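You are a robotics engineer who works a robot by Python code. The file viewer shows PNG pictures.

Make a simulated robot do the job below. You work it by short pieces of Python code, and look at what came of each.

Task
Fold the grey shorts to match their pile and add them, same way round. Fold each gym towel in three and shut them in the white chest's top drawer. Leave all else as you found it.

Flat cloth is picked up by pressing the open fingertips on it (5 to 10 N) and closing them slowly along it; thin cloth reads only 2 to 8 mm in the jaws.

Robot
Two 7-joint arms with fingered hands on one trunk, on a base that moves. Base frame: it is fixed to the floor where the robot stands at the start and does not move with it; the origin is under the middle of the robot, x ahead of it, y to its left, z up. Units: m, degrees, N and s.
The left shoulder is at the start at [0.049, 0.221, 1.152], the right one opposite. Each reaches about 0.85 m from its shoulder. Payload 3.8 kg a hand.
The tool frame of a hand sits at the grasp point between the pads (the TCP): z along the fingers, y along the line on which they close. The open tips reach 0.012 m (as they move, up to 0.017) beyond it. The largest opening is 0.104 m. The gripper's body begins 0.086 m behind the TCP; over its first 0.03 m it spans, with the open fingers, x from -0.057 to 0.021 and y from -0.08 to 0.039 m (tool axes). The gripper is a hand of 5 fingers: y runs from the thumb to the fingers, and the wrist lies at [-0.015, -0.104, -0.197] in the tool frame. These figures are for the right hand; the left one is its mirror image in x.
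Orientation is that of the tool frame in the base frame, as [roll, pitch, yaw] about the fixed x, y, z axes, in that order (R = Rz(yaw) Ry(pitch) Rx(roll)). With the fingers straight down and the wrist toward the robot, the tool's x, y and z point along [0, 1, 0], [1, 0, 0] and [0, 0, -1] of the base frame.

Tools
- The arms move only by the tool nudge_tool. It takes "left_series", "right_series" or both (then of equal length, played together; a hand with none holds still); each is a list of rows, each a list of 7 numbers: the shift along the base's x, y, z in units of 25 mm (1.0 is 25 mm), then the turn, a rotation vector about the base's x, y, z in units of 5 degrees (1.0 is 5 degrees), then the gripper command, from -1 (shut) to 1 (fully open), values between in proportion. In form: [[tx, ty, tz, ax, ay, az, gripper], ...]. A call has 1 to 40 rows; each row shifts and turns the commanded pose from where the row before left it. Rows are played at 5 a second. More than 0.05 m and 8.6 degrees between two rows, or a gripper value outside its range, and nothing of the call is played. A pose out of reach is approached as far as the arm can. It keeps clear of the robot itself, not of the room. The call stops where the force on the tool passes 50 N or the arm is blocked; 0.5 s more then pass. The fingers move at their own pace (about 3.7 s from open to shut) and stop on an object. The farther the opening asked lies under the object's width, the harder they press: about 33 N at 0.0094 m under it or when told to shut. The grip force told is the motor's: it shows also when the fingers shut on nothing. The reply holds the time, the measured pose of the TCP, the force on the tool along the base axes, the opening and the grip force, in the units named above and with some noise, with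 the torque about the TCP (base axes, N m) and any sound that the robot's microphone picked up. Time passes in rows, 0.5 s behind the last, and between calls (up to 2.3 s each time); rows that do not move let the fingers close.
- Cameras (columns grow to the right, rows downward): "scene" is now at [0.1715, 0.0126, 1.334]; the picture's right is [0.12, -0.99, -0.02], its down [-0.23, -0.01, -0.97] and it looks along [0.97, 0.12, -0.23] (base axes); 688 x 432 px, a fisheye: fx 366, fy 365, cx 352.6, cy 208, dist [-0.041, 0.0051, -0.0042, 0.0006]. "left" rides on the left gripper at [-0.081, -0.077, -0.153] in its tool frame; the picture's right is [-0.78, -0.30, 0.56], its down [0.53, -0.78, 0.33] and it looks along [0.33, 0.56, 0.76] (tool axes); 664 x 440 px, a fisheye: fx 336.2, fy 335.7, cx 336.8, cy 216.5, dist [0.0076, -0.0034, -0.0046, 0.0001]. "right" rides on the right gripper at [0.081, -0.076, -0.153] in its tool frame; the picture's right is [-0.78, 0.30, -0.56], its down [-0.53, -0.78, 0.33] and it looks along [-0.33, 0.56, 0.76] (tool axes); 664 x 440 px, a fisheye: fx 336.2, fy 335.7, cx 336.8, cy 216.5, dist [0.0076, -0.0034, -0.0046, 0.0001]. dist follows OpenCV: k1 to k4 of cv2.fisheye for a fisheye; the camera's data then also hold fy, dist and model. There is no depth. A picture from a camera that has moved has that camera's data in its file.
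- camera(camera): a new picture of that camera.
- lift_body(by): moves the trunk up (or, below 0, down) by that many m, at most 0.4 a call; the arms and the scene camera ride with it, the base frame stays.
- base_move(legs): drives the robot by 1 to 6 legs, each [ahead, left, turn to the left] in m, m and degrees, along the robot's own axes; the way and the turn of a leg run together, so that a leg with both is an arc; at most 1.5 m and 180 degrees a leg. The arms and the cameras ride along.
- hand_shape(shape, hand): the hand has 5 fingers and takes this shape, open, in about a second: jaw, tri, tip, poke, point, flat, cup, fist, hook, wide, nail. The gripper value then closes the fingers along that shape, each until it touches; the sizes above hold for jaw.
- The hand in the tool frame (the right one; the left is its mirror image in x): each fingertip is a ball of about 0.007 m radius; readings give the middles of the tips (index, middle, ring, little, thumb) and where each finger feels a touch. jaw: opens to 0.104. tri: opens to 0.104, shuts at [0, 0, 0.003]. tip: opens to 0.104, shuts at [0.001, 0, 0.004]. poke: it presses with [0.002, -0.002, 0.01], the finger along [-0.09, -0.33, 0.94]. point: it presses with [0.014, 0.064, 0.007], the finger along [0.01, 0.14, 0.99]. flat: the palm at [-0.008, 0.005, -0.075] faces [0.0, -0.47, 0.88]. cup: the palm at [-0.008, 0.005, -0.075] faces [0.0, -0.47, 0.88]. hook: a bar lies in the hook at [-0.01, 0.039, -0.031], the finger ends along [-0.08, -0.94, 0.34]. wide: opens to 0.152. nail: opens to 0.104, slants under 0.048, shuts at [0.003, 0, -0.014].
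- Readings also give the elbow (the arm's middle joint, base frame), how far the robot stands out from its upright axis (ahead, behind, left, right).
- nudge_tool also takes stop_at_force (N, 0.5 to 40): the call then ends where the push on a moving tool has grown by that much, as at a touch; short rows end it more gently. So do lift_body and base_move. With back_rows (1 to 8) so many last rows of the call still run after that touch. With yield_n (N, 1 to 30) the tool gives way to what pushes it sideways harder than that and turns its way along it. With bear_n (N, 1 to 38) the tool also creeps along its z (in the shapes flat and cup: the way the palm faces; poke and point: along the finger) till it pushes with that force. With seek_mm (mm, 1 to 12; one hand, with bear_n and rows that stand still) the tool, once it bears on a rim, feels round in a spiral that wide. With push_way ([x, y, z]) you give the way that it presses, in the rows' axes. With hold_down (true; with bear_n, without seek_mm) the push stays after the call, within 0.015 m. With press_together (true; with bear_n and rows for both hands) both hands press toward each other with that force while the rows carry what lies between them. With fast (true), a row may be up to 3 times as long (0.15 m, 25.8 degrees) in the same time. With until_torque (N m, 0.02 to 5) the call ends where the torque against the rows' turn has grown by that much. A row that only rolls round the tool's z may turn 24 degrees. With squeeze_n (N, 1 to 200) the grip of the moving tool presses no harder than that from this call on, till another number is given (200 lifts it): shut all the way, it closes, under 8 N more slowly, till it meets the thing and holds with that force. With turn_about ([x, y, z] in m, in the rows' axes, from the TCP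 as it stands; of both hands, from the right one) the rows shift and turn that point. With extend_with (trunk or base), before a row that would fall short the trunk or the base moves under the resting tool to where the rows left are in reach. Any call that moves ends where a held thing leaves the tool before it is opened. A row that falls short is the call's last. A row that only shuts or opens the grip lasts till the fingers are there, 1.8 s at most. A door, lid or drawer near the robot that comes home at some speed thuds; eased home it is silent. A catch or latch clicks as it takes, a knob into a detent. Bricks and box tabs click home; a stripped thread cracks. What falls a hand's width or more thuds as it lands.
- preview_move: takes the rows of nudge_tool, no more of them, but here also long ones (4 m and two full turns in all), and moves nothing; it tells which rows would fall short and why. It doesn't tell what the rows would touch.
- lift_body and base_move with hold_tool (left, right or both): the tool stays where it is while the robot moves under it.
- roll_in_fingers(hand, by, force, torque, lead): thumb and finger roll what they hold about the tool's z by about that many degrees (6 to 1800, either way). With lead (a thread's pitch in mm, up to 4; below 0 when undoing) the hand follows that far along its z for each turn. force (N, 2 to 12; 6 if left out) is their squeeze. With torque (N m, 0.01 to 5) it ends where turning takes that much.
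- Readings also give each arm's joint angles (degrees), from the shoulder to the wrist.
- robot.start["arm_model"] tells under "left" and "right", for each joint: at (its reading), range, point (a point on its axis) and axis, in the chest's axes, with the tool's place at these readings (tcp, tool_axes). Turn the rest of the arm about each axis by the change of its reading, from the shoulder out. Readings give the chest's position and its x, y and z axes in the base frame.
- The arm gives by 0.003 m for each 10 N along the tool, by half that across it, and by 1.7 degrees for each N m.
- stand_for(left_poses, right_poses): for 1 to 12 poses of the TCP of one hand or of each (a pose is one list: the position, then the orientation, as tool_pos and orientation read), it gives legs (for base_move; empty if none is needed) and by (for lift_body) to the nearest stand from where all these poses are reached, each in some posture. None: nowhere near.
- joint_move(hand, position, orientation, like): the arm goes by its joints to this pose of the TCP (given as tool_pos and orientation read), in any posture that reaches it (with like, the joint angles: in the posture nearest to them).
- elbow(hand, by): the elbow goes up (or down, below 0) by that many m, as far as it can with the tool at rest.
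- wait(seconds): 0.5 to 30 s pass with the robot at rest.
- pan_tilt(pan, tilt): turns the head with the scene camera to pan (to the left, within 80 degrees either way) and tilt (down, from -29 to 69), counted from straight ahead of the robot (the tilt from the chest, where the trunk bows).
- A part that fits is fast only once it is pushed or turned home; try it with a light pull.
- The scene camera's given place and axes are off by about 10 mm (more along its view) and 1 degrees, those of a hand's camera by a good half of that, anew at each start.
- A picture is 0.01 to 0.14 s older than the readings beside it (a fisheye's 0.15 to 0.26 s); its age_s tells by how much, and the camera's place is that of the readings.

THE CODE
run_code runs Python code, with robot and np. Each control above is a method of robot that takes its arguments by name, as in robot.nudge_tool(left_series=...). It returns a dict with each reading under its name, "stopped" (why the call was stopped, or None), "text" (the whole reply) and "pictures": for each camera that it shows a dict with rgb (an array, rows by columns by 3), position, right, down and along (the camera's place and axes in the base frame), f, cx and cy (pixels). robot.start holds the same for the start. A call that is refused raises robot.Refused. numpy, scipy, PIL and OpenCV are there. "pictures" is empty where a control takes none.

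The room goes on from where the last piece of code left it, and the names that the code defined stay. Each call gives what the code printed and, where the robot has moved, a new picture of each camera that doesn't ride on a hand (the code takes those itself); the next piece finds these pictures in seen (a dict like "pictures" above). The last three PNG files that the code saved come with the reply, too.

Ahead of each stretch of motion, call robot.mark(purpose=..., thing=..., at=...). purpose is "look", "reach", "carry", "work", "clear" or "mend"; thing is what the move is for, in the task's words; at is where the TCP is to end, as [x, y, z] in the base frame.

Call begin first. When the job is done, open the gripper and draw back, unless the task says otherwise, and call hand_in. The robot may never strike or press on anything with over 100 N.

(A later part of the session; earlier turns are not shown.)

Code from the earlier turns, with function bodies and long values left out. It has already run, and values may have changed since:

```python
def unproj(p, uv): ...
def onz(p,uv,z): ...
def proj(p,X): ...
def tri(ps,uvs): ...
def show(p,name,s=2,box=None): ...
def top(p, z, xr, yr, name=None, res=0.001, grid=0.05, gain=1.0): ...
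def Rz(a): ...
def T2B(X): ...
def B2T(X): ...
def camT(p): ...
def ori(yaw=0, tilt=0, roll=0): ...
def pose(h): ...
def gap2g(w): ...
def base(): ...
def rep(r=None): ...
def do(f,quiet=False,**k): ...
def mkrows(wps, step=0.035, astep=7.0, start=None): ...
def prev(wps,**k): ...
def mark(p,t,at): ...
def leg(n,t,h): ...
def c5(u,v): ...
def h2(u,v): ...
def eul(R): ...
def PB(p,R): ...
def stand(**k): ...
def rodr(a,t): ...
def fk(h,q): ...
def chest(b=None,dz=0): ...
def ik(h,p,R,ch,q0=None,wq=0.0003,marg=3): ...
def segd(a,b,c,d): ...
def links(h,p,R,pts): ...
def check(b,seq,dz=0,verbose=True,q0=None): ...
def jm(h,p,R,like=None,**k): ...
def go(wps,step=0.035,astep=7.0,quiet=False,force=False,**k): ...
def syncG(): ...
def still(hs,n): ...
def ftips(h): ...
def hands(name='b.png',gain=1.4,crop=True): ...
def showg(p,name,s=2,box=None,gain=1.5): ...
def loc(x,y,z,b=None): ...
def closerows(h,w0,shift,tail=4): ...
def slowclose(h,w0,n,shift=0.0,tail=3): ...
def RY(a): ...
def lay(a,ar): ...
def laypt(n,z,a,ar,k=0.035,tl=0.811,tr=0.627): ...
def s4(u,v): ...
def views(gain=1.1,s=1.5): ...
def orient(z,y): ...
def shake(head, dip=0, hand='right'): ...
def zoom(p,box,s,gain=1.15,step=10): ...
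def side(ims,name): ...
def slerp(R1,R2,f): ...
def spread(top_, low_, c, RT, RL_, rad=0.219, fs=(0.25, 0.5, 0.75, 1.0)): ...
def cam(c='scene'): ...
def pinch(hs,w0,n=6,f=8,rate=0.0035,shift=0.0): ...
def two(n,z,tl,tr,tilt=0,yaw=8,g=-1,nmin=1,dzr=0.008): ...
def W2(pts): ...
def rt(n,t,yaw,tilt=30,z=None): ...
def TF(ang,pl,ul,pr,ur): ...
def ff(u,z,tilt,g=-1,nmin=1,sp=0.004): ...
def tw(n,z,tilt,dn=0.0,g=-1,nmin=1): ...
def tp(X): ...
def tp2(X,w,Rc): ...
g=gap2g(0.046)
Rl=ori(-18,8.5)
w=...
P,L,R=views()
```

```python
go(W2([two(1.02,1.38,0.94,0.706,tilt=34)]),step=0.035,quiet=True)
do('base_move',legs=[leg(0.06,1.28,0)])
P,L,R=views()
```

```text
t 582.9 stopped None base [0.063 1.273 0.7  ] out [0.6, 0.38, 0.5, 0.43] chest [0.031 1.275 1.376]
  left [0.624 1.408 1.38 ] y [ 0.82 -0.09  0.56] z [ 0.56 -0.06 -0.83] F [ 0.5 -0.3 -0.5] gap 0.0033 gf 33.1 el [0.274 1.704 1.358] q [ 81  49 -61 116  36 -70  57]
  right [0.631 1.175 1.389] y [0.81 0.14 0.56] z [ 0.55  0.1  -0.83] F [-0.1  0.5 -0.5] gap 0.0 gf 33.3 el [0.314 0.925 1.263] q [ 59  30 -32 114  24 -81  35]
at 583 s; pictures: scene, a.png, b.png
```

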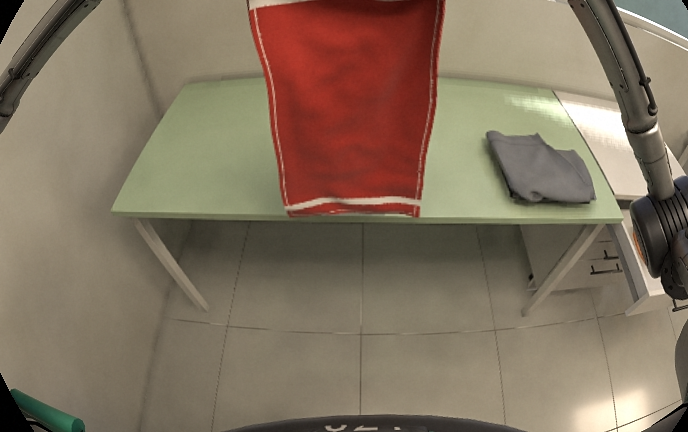

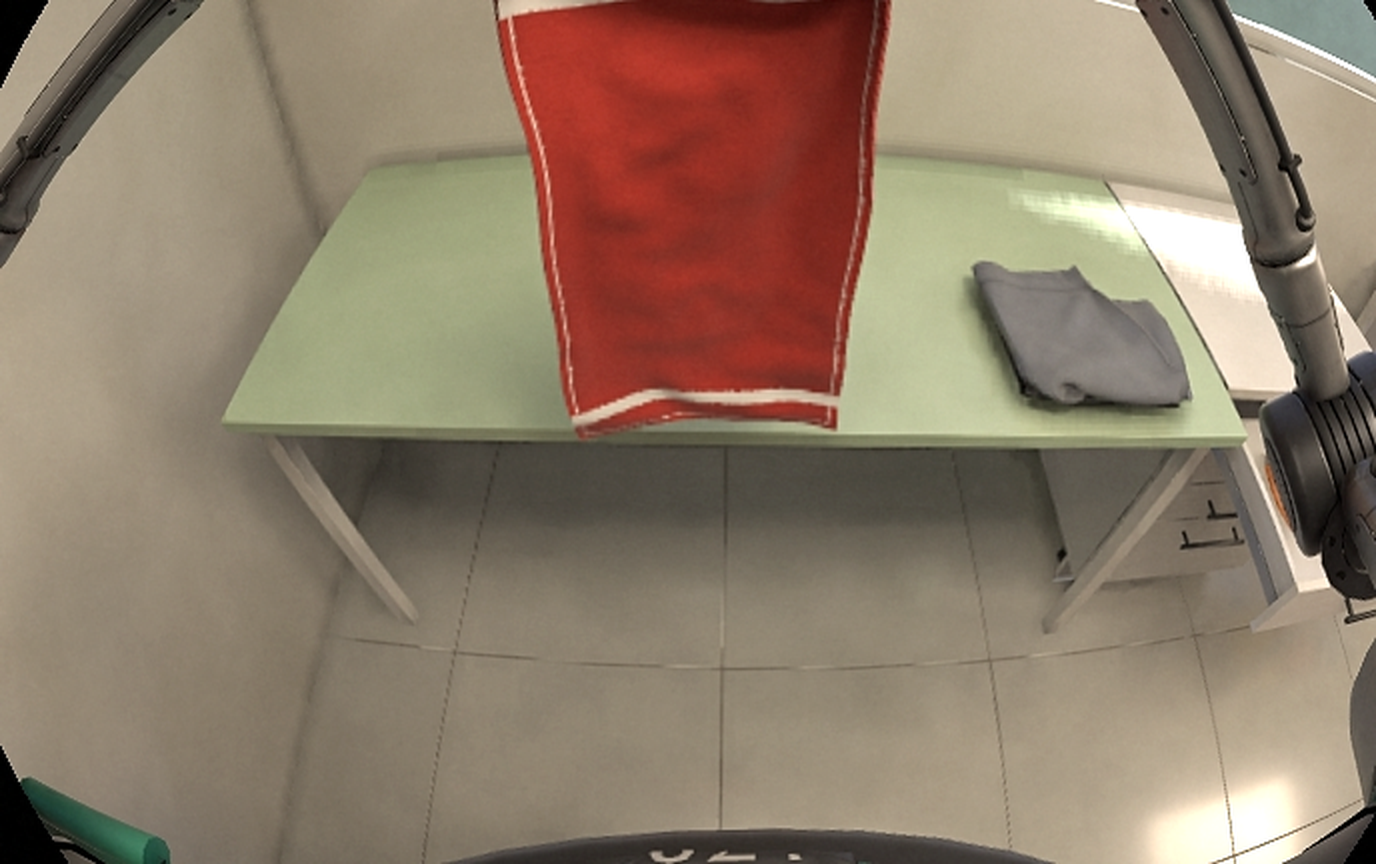

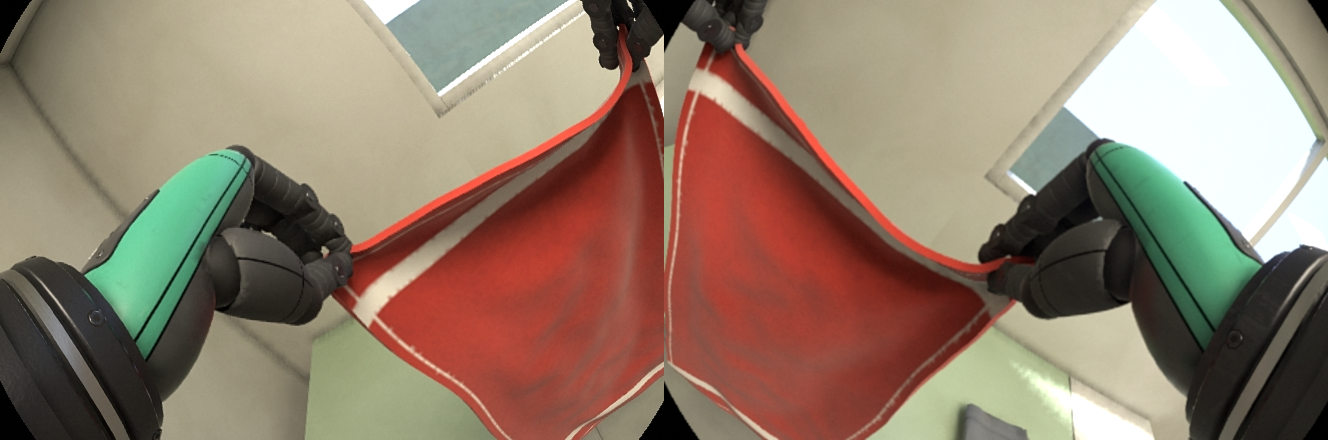

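```python
tl,tr=1.397,1.162
mark('work','red gym towel',[1.2,tl,0.84])
do('lift_body',by=-0.225,quiet=True)
def t2(n,z,tilt,dn,dt=0): 
    a,c=two(n,z,tl+dt,tr+dt,tilt=tilt); c[0][0]-=dn; return a,c
go(W2([t2(0.63,1.04,22,0,0.006),t2(0.645,0.95,14,0.004),t2(0.705,0.875,8,0.012),t2(0.788,0.843,4,0.015)]),step=0.03)
do('base_move',legs=[leg(0.462,1.28,0)])
P,L,R=views()
top(P,0.802,(0.6,1.3),(1.05,1.55),'c.png',res=0.0007)
```

```text
t 590.7 stopped None base [0.063 1.273 0.7  ] out [0.78, 0.38, 0.34, 0.36] chest [0.074 1.275 1.147]
  left [0.789 1.396 0.841] y [ 0.99 -0.14  0.07] z [ 0.07 -0.01 -1.  ] F [-0.7 -1.4 -0.3] gap 0.0033 gf 32.5 el [0.368 1.548 1.011] q [ 68  13 -46  54  32 -58  20]
  right [0.775 1.161 0.849] y [0.99 0.14 0.07] z [ 0.07  0.01 -1.  ] F [-0.4  1.5 -0.8] gap 0.0 gf 33.0 el [0.356 1.017 0.977] q [ 59  11 -31  64  20 -66  16]
   left joints allow a turn about the tool's z of: [40.0, -60.0] | right joints allow a turn about the tool's z of: [70.0, -50.0]
t 594.9 stopped None base [0.446 1.288 0.2  ] out [0.78, 0.37, 0.34, 0.36] chest [0.461 1.285 1.147]
  left [1.178 1.398 0.841] y [ 0.99 -0.15  0.07] z [ 0.07 -0.01 -1.  ] F [ 0.1 -1.  -0.2] gap 0.0033 gf 33.5 el [0.758 1.554 1.011] q [ 68  13 -46  54  32 -58  20]
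  right [1.161 1.163 0.849] y [0.99 0.13 0.07] z [ 0.07  0.   -1.  ] F [-0.1  1.  -0.1] gap 0.0 gf 33.5 el [0.742 1.023 0.977] q [ 59  11 -31  64  20 -66  16]
at 595 s; pictures: scene, a.png, b.png, c.png
```

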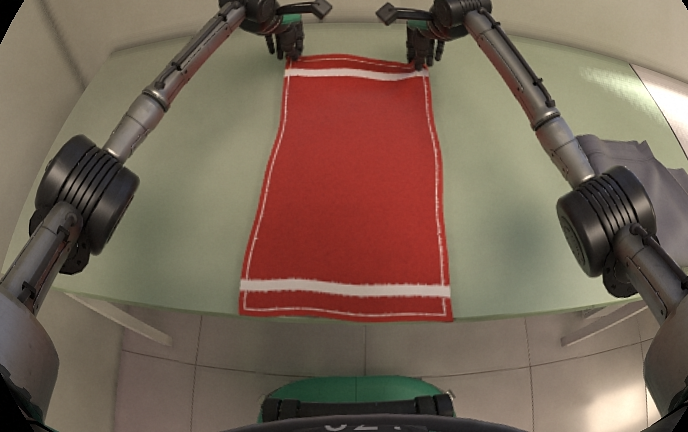

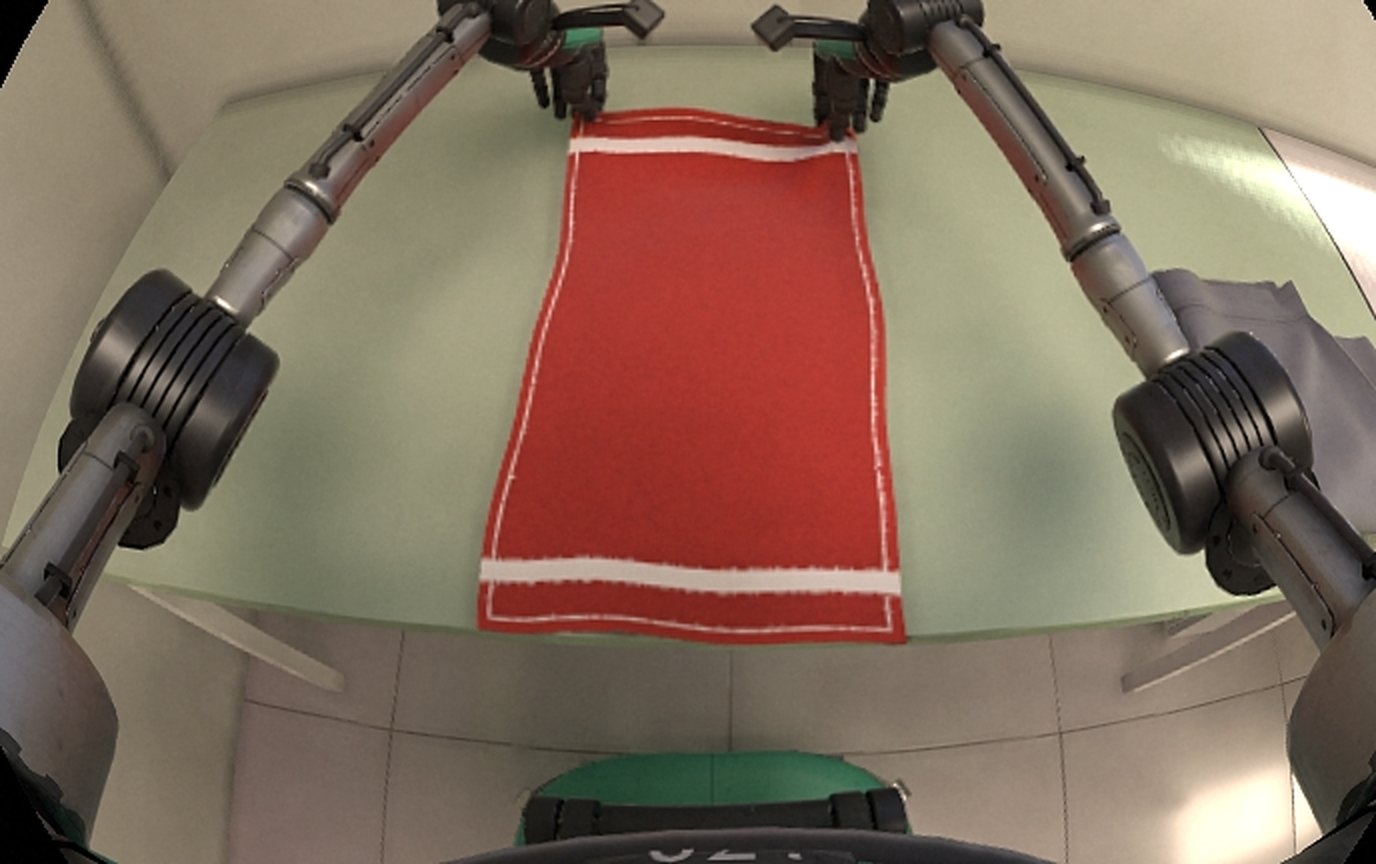

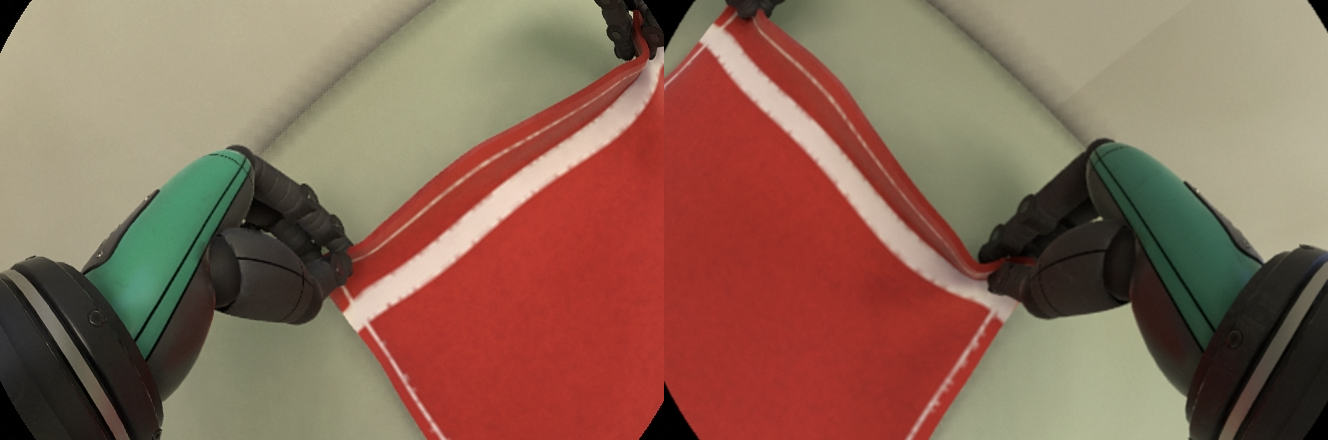

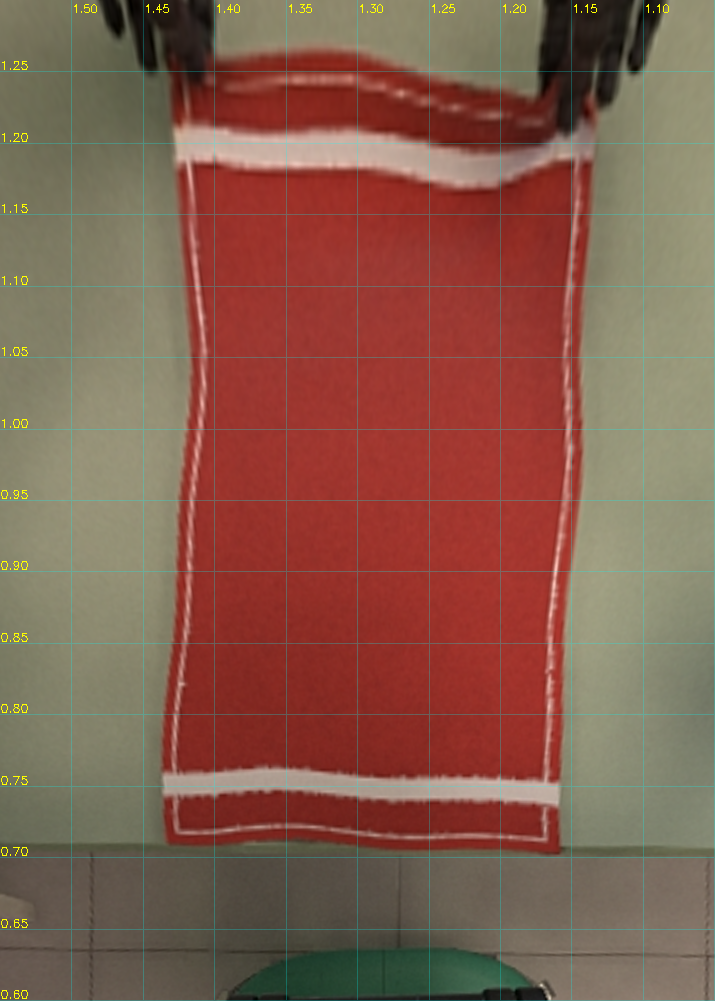

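```python
pl=pose('left')[0]; pr=pose('right')[0]
go({'left':[(pl+[0.003,0,-0.004],None,-1)],'right':[(pr+[0.009,0.001,-0.004],None,-1)]},quiet=True)
do('base_move',legs=[leg(0.472,1.288,0.2)])
P0=cam()
near=onz(P0,[(0,0)],0.8)
f,U,V=TF(-1.5,pose('left')[0],0.468,pose('right')[0],0.458)
im0=top(P0,0.802,(0.6,1.3),(1.05,1.55),None,res=0.0008)
mark('work','red gym towel',f(0.178,0.19,0.828,35)[0][0])
go(W2([f(0.448,0.438,0.875,10),f(0.40,0.392,0.905,18)]),step=0.022,quiet=True)
b=base(); do('base_move',legs=[leg(b[0]-0.135*U[0],b[1]-0.135*U[1],b[2])],quiet=True)
go(W2([f(0.218,0.222,0.875,28),f(0.180,0.191,0.828,35)]),step=0.018)
P,L,R=views()
side([im0,top(P,0.805,(0.6,1.3),(1.05,1.55),None,res=0.0008)],'c.png')
```

```text
t 597.1 stopped None base [0.474 1.286 0.1  ] out [0.78, 0.38, 0.34, 0.36] chest [0.489 1.284 1.147]
  left [1.207 1.398 0.835] y [ 0.99 -0.15  0.07] z [ 0.07 -0.01 -1.  ] F [-0.2 -0.9 -0.4] gap 0.0033 gf 32.5 el [0.784 1.55  1.012] q [ 68  13 -46  53  32 -57  20]
  right [1.196 1.164 0.843] y [0.99 0.13 0.07] z [ 0.07  0.   -1.  ] F [ 0.2  0.9 -0.7] gap 0.0 gf 33.2 el [0.772 1.029 0.983] q [ 60  10 -31  60  20 -64  15]
t 603.5 stopped None base [0.343 1.285 0.6  ] out [0.62, 0.38, 0.45, 0.4] chest [0.353 1.288 1.147]
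  left [0.92  1.404 0.828] y [ 0.81 -0.13  0.57] z [ 0.56 -0.09 -0.82] F [ 0.9 -1.1 -0.3] gap 0.0033 gf 32.6 el [0.475 1.661 0.906] q [ 23  35 -39 111 -14 -42  54]
  right [0.93  1.171 0.835] y [0.82 0.1  0.57] z [ 0.56  0.06 -0.82] F [0.2 1.3 0.2] gap 0.0 gf 33.1 el [0.46  0.964 0.875] q [ 17  23 -27 111 -14 -44  40]
   left joints allow a turn about the tool's z of: [50.0, -90.0] | right joints allow a turn about the tool's z of: [50.0, -60.0]
at 604 s; pictures: scene, a.png, b.png, c.png
```

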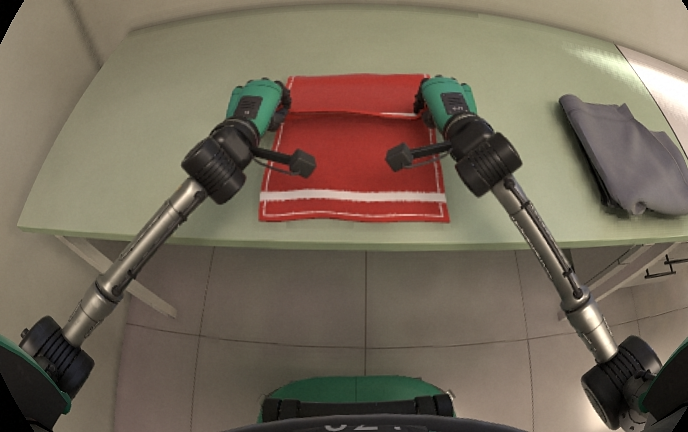

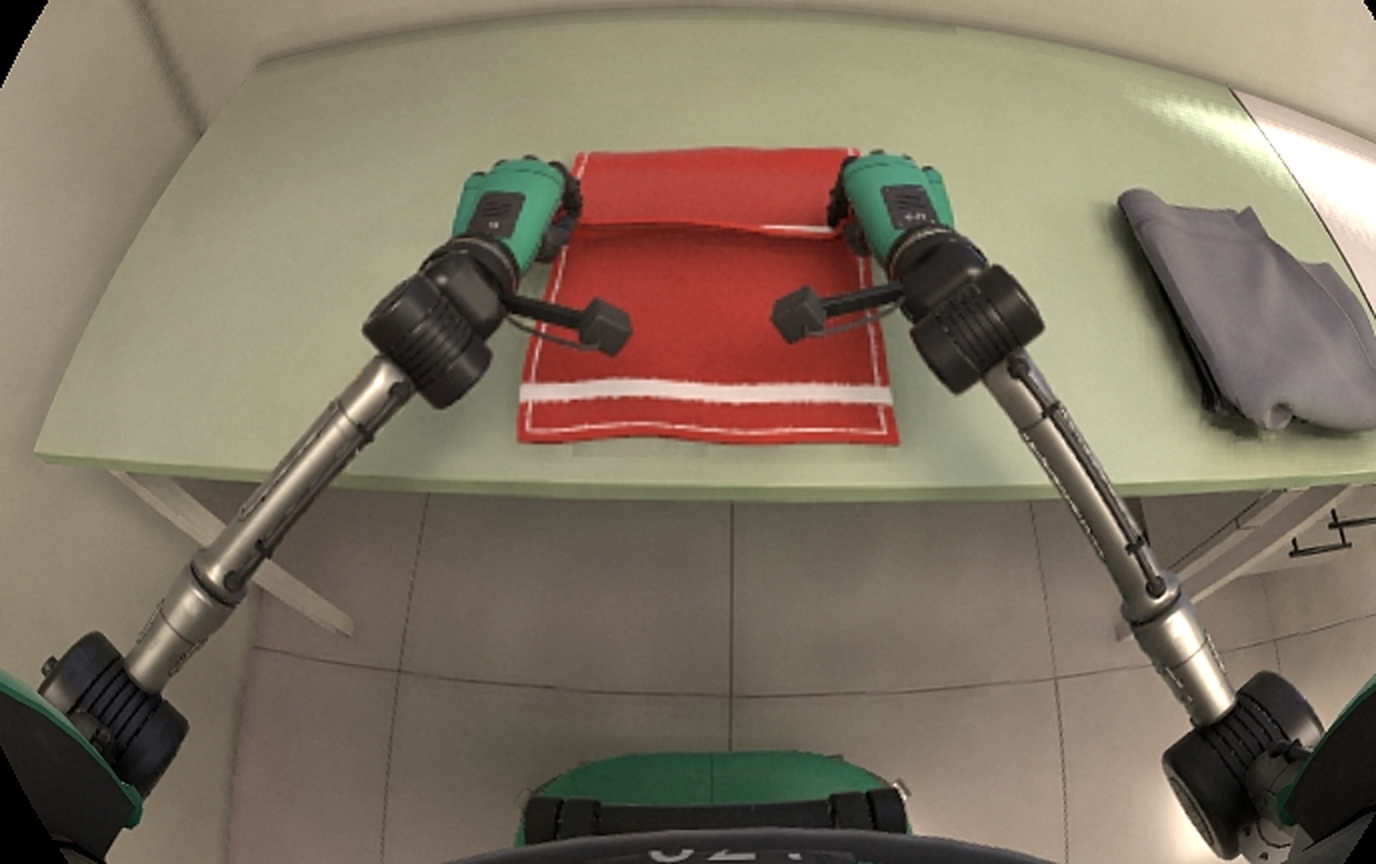

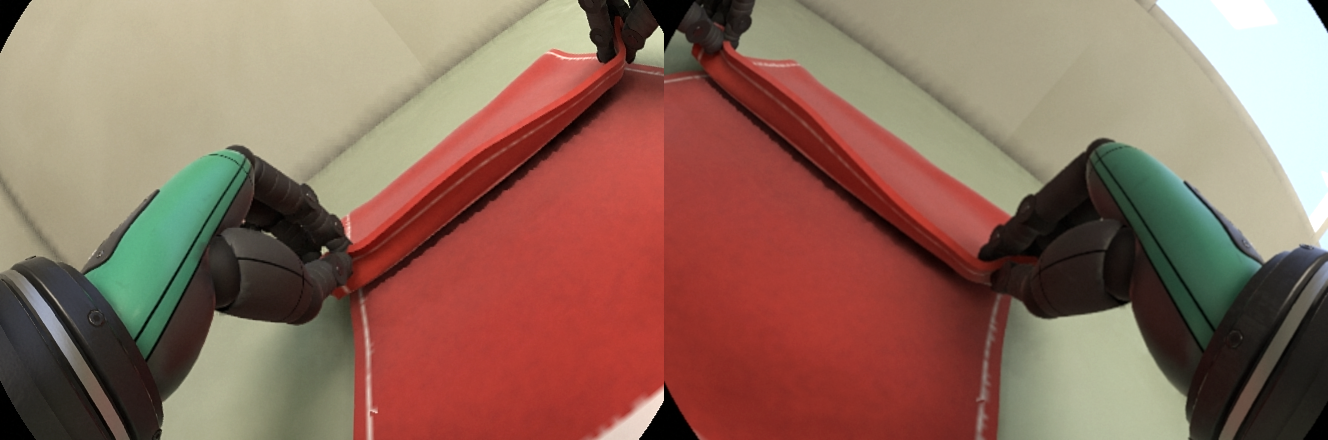

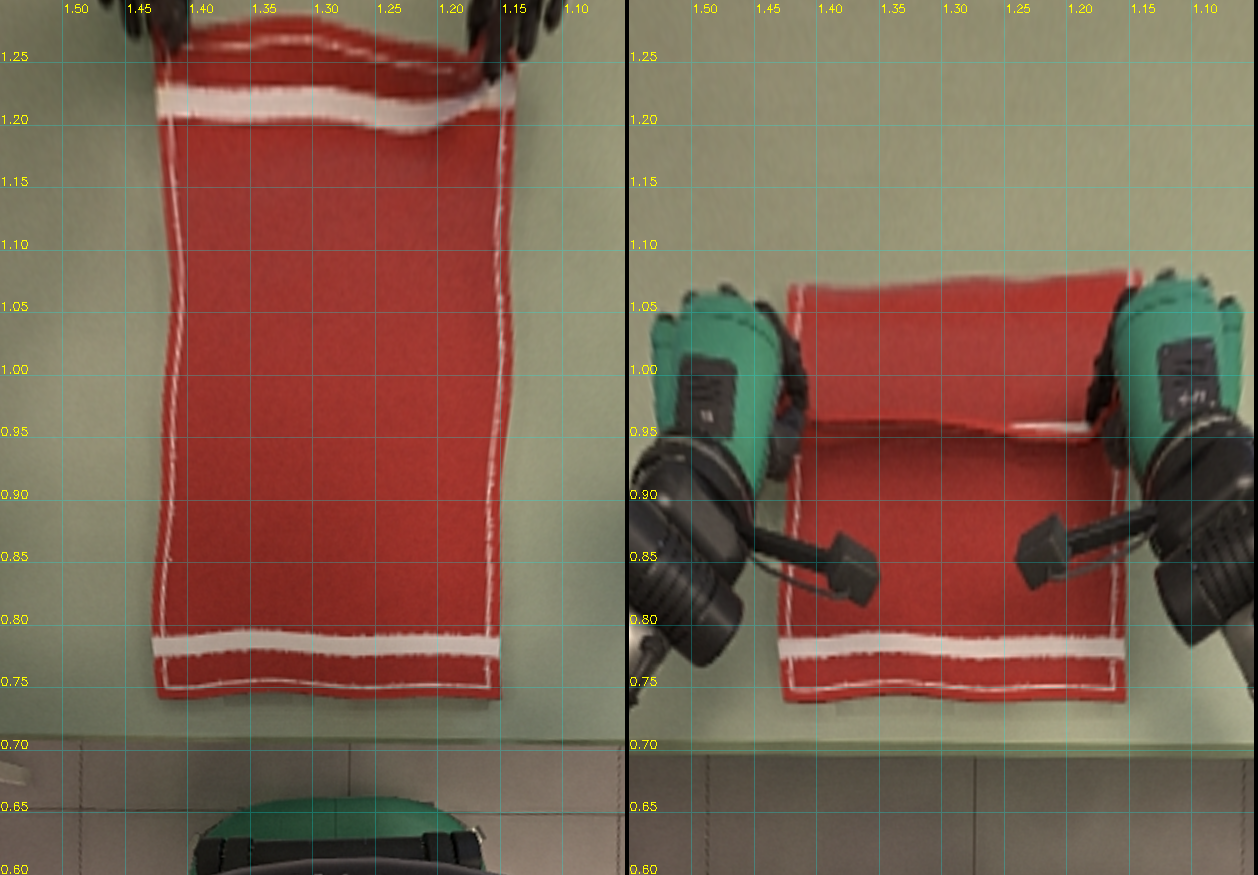

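```python
mark('clear','red gym towel',f(0.03,0.03,0.85,9)[0][0])
g=gap2g(0.03); g2=gap2g(0.046)
go(W2([f(0.187,0.189,0.827,35,-1,1),f(0.187,0.189,0.829,35,g,5),f(0.150,0.150,0.833,33,g,4),f(0.095,0.095,0.865,20,g2),f(0.026,0.026,0.85,9,g2,1,-0.006,0.004)]),step=0.025)
P,L,R=views()
top(P,0.805,(0.6,1.2),(1.05,1.55),'c.png',res=0.0007)
side([top(L,0.802,(0.68,0.98),(1.28,1.48),None,res=0.0004,grid=0.02,gain=1.2),top(R,0.812,(0.68,0.98),(1.10,1.30),None,res=0.0004,grid=0.02,gain=1.3)],'a.png')
```

```text
t 608.7 stopped None base [0.343 1.285 0.6  ] out [0.49, 0.38, 0.49, 0.41] chest [0.353 1.288 1.148]
  left [0.765 1.404 0.849] y [ 0.97 -0.17  0.16] z [ 0.16 -0.02 -0.99] F [ 0.5 -0.2 -0.2] gap 0.0452 gf 0.0 el [0.463 1.706 0.937] q [ 22  46 -40 138  12 -79  49]
  right [0.764 1.179 0.858] y [0.98 0.1  0.16] z [ 0.16  0.02 -0.99] F [-0.1  0.5 -0.2] gap 0.0459 gf 0.1 el [0.429 0.943 0.879] q [ 10  28 -28 139   1 -86  35]
   left joints allow a turn about the tool's z of: [240.0, -80.0] | right joints allow a turn about the tool's z of: [70.0, -250.0]
at 609 s; pictures: scene, b.png, c.png, a.png
```

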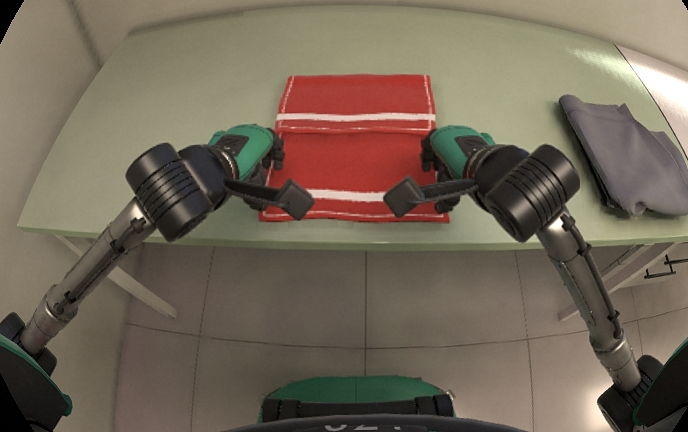

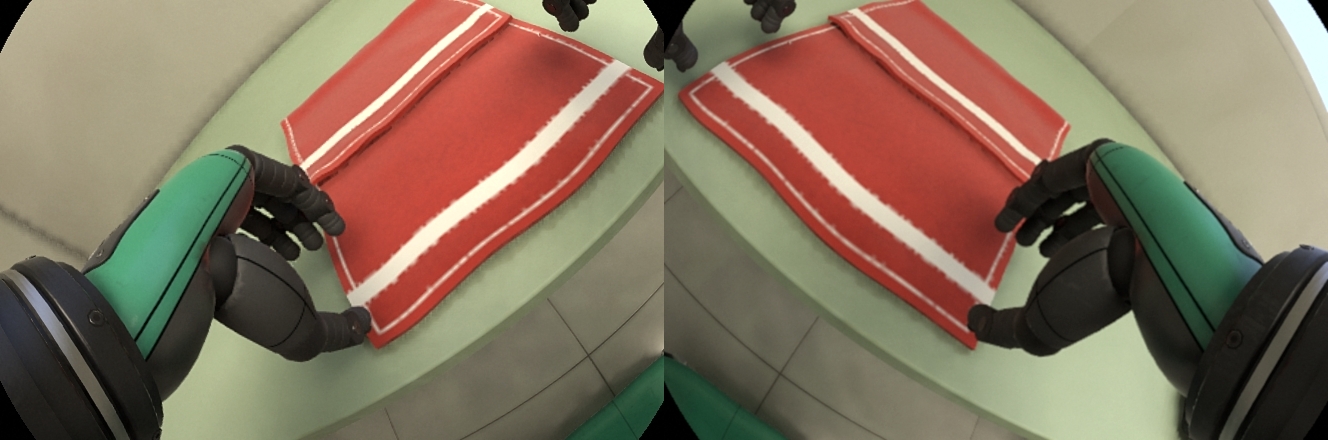

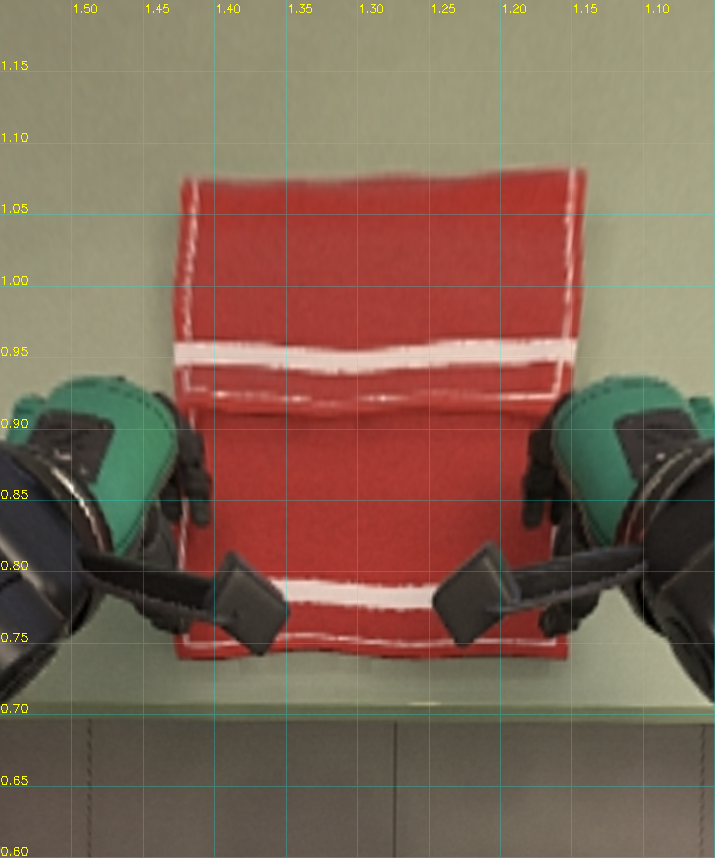

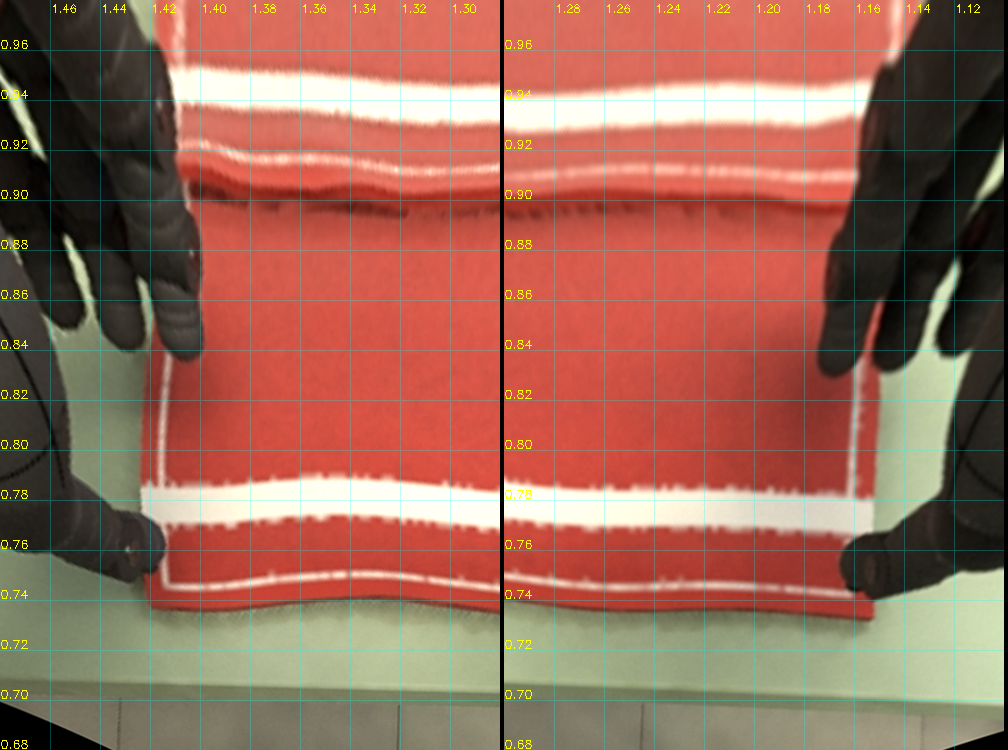

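```python
mark('reach','red gym towel',[0.753,1.40,0.81])
g=gap2g(0.046)
go({'left':[([0.753,1.400,0.817],ori(-8,8.5),g)],'right':[([0.751,1.175,0.826],ori(7,8.5),g)]},step=0.02,quiet=True)
pinch(['left','right'],0.046,shift=0.3)
```

```text
['left_touch: [-, -, -, -, [-0.0025, -0.0339, 0.0123]]', 'right_touch: [-, -, -, -, [0.0028, -0.0339, 0.0117]]']
t 617.3 stopped None base [0.343 1.285 0.6  ] out [0.48, 0.38, 0.48, 0.42] chest [0.351 1.287 1.148]
  left [0.761 1.397 0.806] y [ 0.98 -0.14  0.16] z [ 0.15 -0.03 -0.99] F [ 0.  -1.3  9. ] gap 0.0056 gf 33.1 el [0.448 1.698 0.926] q [ 18  44 -43 134   5 -74  51]
  right [0.76  1.176 0.814] y [0.98 0.12 0.16] z [ 0.15  0.02 -0.99] F [ 0.  -2.3  9.8] gap 0.0063 gf 33.0 el [0.404 0.934 0.881] q [  4  30 -28 136  -1 -77  36]
   left joints allow a turn about the tool's z of: [250.0, -80.0] | right joints allow a turn about the tool's z of: [80.0, -250.0]
left z [0.812, 0.819] y: index 0.0118 mid 0.0081 thumb -0.0032
right z [0.812, 0.819] y: index 0.0101 mid 0.0091 thumb -0.0011
at 617 s; pictures: scene, c.png
```

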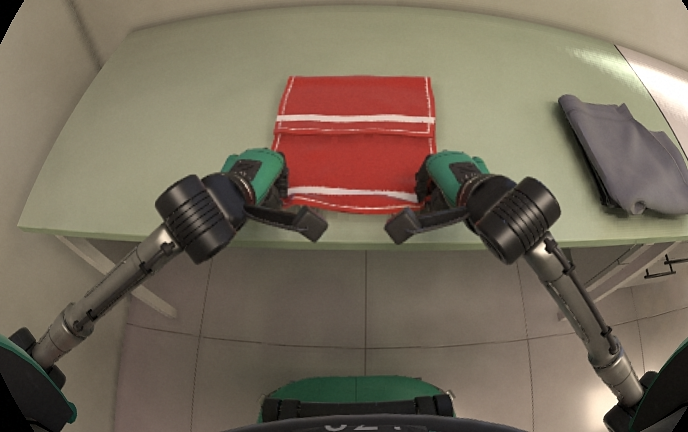

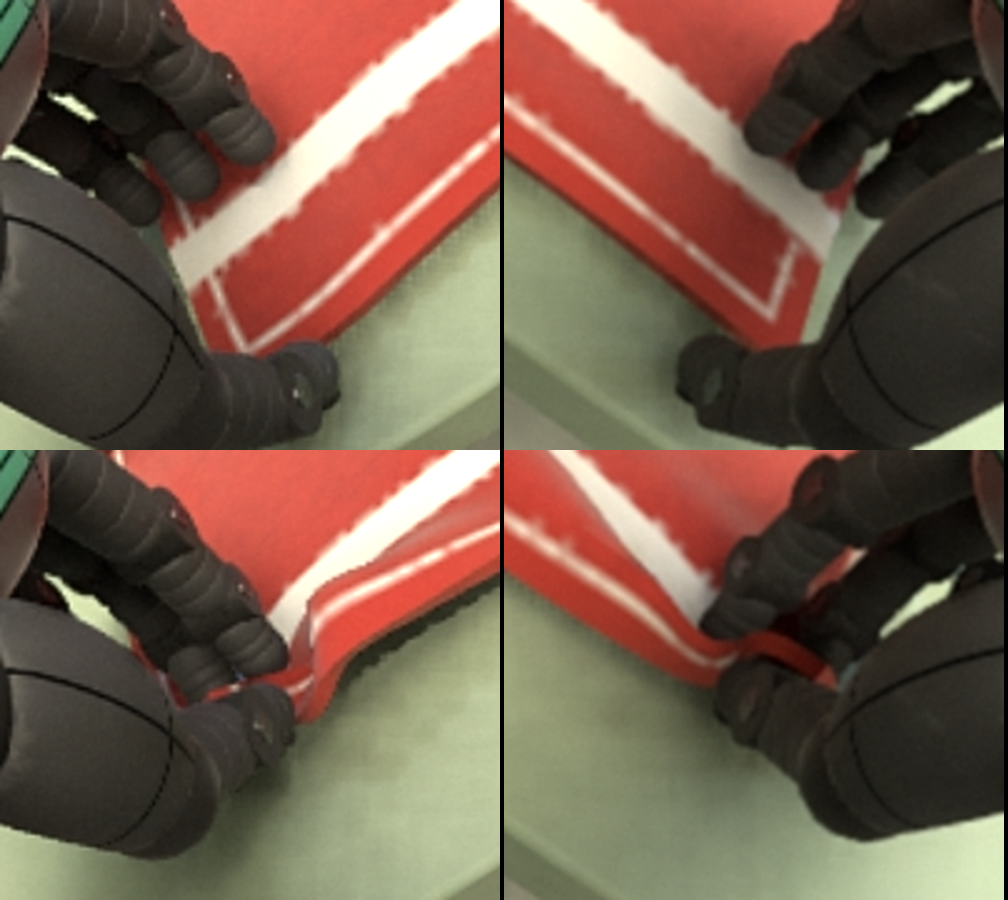

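```python
f,U,V=TF(-1.5,pose('left')[0],0.025,pose('right')[0],0.027)
def ff(u,z,tilt,g=-1,nmin=1,sp=0.005): return f(u,u,z,tilt,g,nmin,sp,-sp)
mark('work','red gym towel',ff(0.278,0.83,-8)[0][0])
go(W2([ff(0.038,0.845,12,sp=0.001),ff(0.086,0.89,12,sp=0.004),ff(0.155,0.91,6),ff(0.218,0.892,0),ff(0.26,0.858,-5),ff(0.279,0.832,-7)]),step=0.022)
P,L,R=views()
top(P,0.81,(0.7,1.2),(1.05,1.55),'c.png',res=0.0007)
```

```text
t 621.2 stopped None base [0.343 1.285 0.6  ] out [0.73, 0.38, 0.34, 0.36] chest [0.353 1.288 1.148]
  left [1.015 1.395 0.828] y [ 0.98 -0.16 -0.13] z [-0.13  0.02 -0.99] F [-0.5 -0.1 -0.3] gap 0.0017 gf 32.4 el [0.64  1.553 0.996] q [ 64  12 -41  60  31 -73  18]
  right [1.012 1.165 0.835] y [ 0.98  0.11 -0.13] z [-0.13 -0.01 -0.99] F [-0.5  0.4 -0.3] gap 0.0033 gf 33.0 el [0.634 1.03  0.977] q [ 59  10 -30  64  22 -78  16]
   left joints allow a turn about the tool's z of: [50.0, -60.0] | right joints allow a turn about the tool's z of: [70.0, -50.0]
at 621 s; pictures: scene, a.png, b.png, c.png
```

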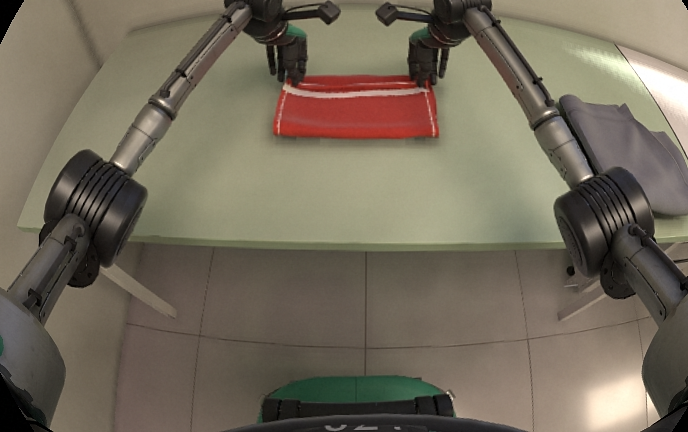

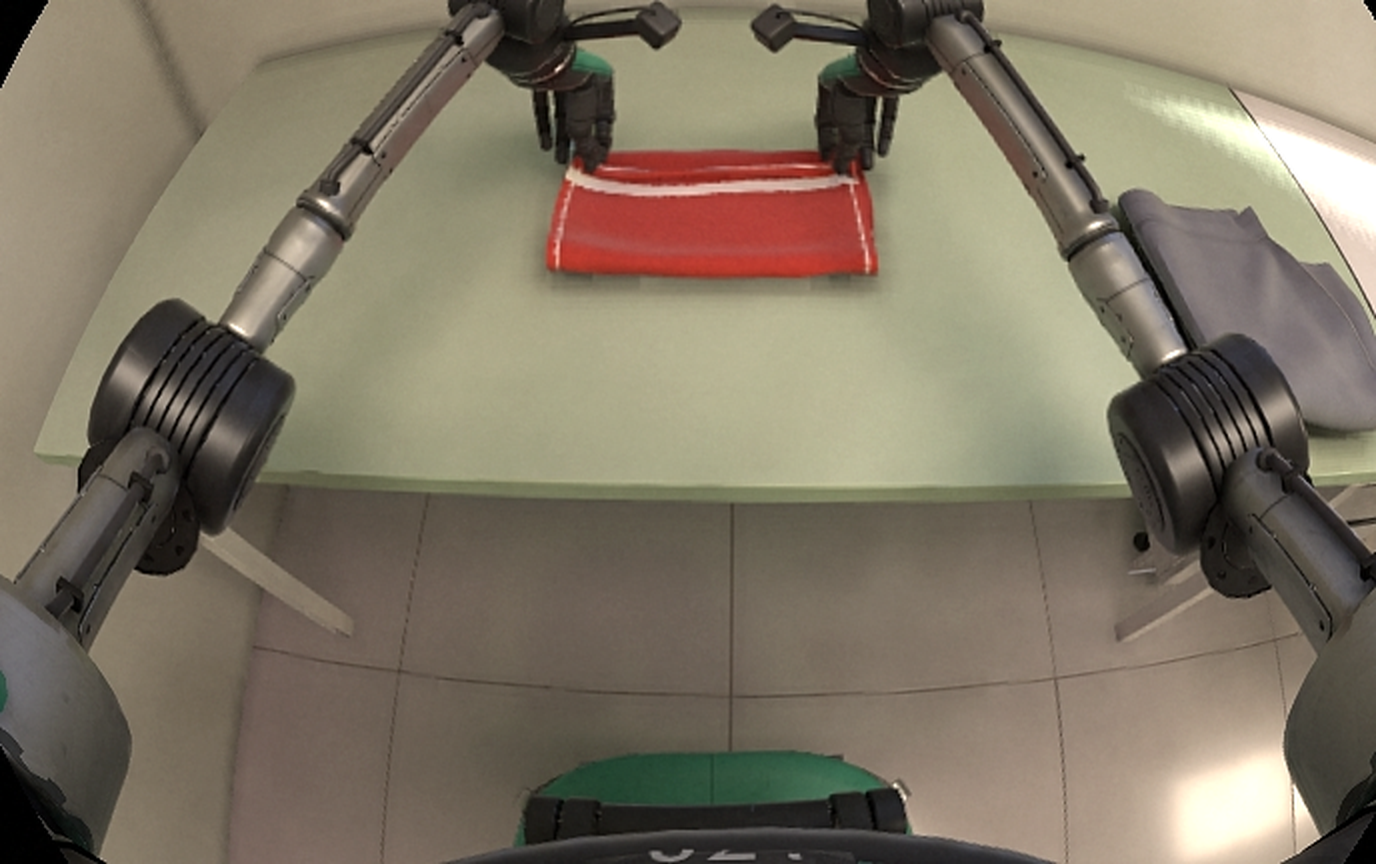

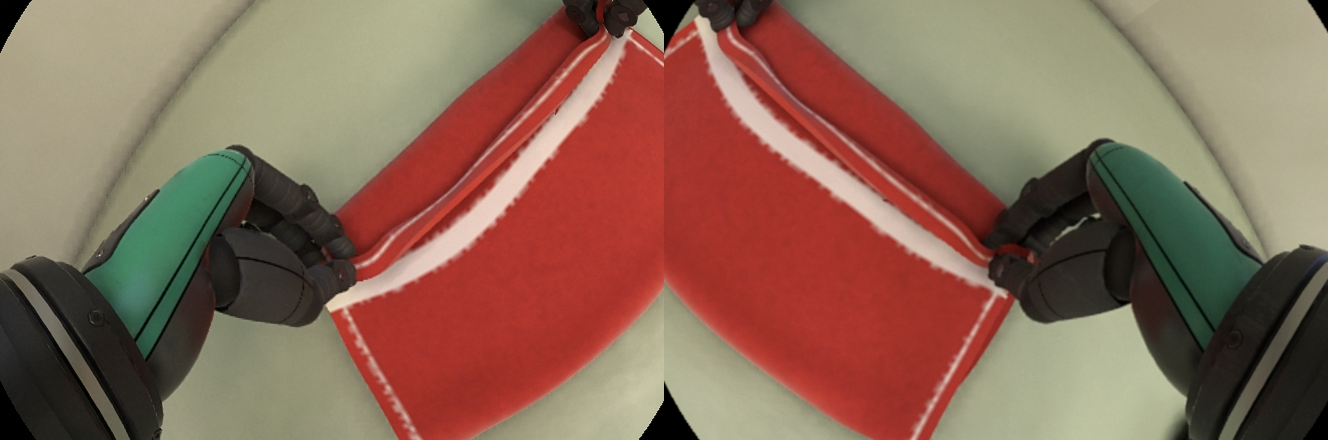

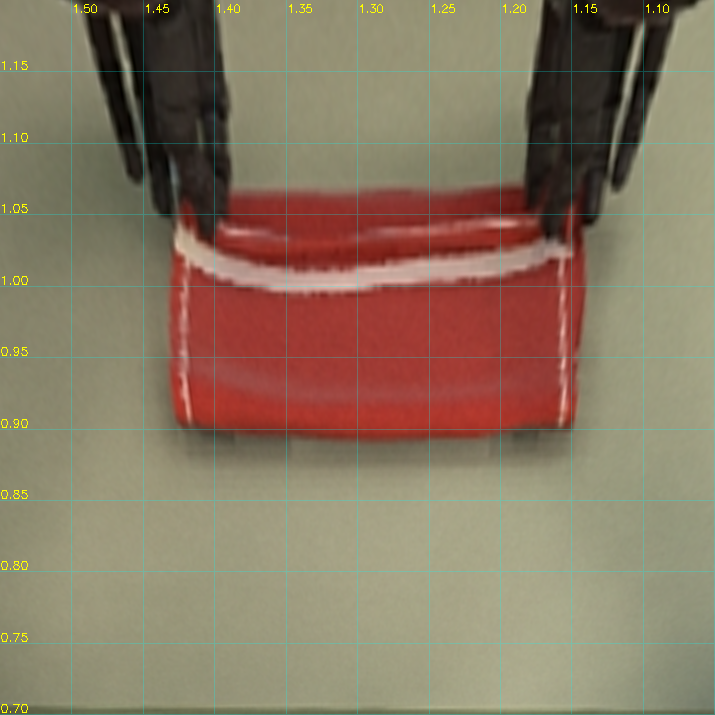

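```python
g=gap2g(0.028); g2=gap2g(0.062)
mark('clear','red gym towel',ff(0.33,0.865,4)[0][0])
go(W2([ff(0.289,0.829,-4,g,5),ff(0.328,0.828,2,g,5),ff(0.328,0.868,6,g,2)]),step=0.025,quiet=True)
P0=cam()
mark('reach','red gym towel',ff(0.175,0.81,14)[0][0])
go(W2([ff(0.255,0.882,11,g2,1,-0.004),ff(0.174,0.862,13,g2,1,-0.008)]),step=0.03)
P,L,R=views()
top(P0,0.81,(0.7,1.2),(1.05,1.55),'a.png',res=0.0007)
side([top(L,0.802,(0.84,1.12),(1.28,1.48),None,res=0.0004,grid=0.02,gain=1.2),top(R,0.812,(0.84,1.12),(1.09,1.29),None,res=0.0004,grid=0.02,gain=1.3)],'c.png')
```

```text
t 625.8 stopped None base [0.343 1.285 0.6  ] out [0.64, 0.38, 0.43, 0.4] chest [0.353 1.288 1.147]
  left [0.911 1.386 0.862] y [ 0.96 -0.16  0.22] z [ 0.22 -0.03 -0.97] F [ 0.3  0.  -0.3] gap 0.0614 gf 0.0 el [0.545 1.644 0.933] q [ 40  31 -41 110  16 -71  38]
  right [0.908 1.181 0.871] y [0.97 0.11 0.23] z [ 0.23  0.02 -0.97] F [ 0.1 -0.  -0.4] gap 0.0627 gf 0.0 el [0.53  0.96  0.905] q [ 33  25 -31 113   9 -76  33]
   left joints allow a turn about the tool's z of: [200.0, -100.0] | right joints allow a turn about the tool's z of: [90.0, -210.0]
at 626 s; pictures: scene, b.png, a.png, c.png
```

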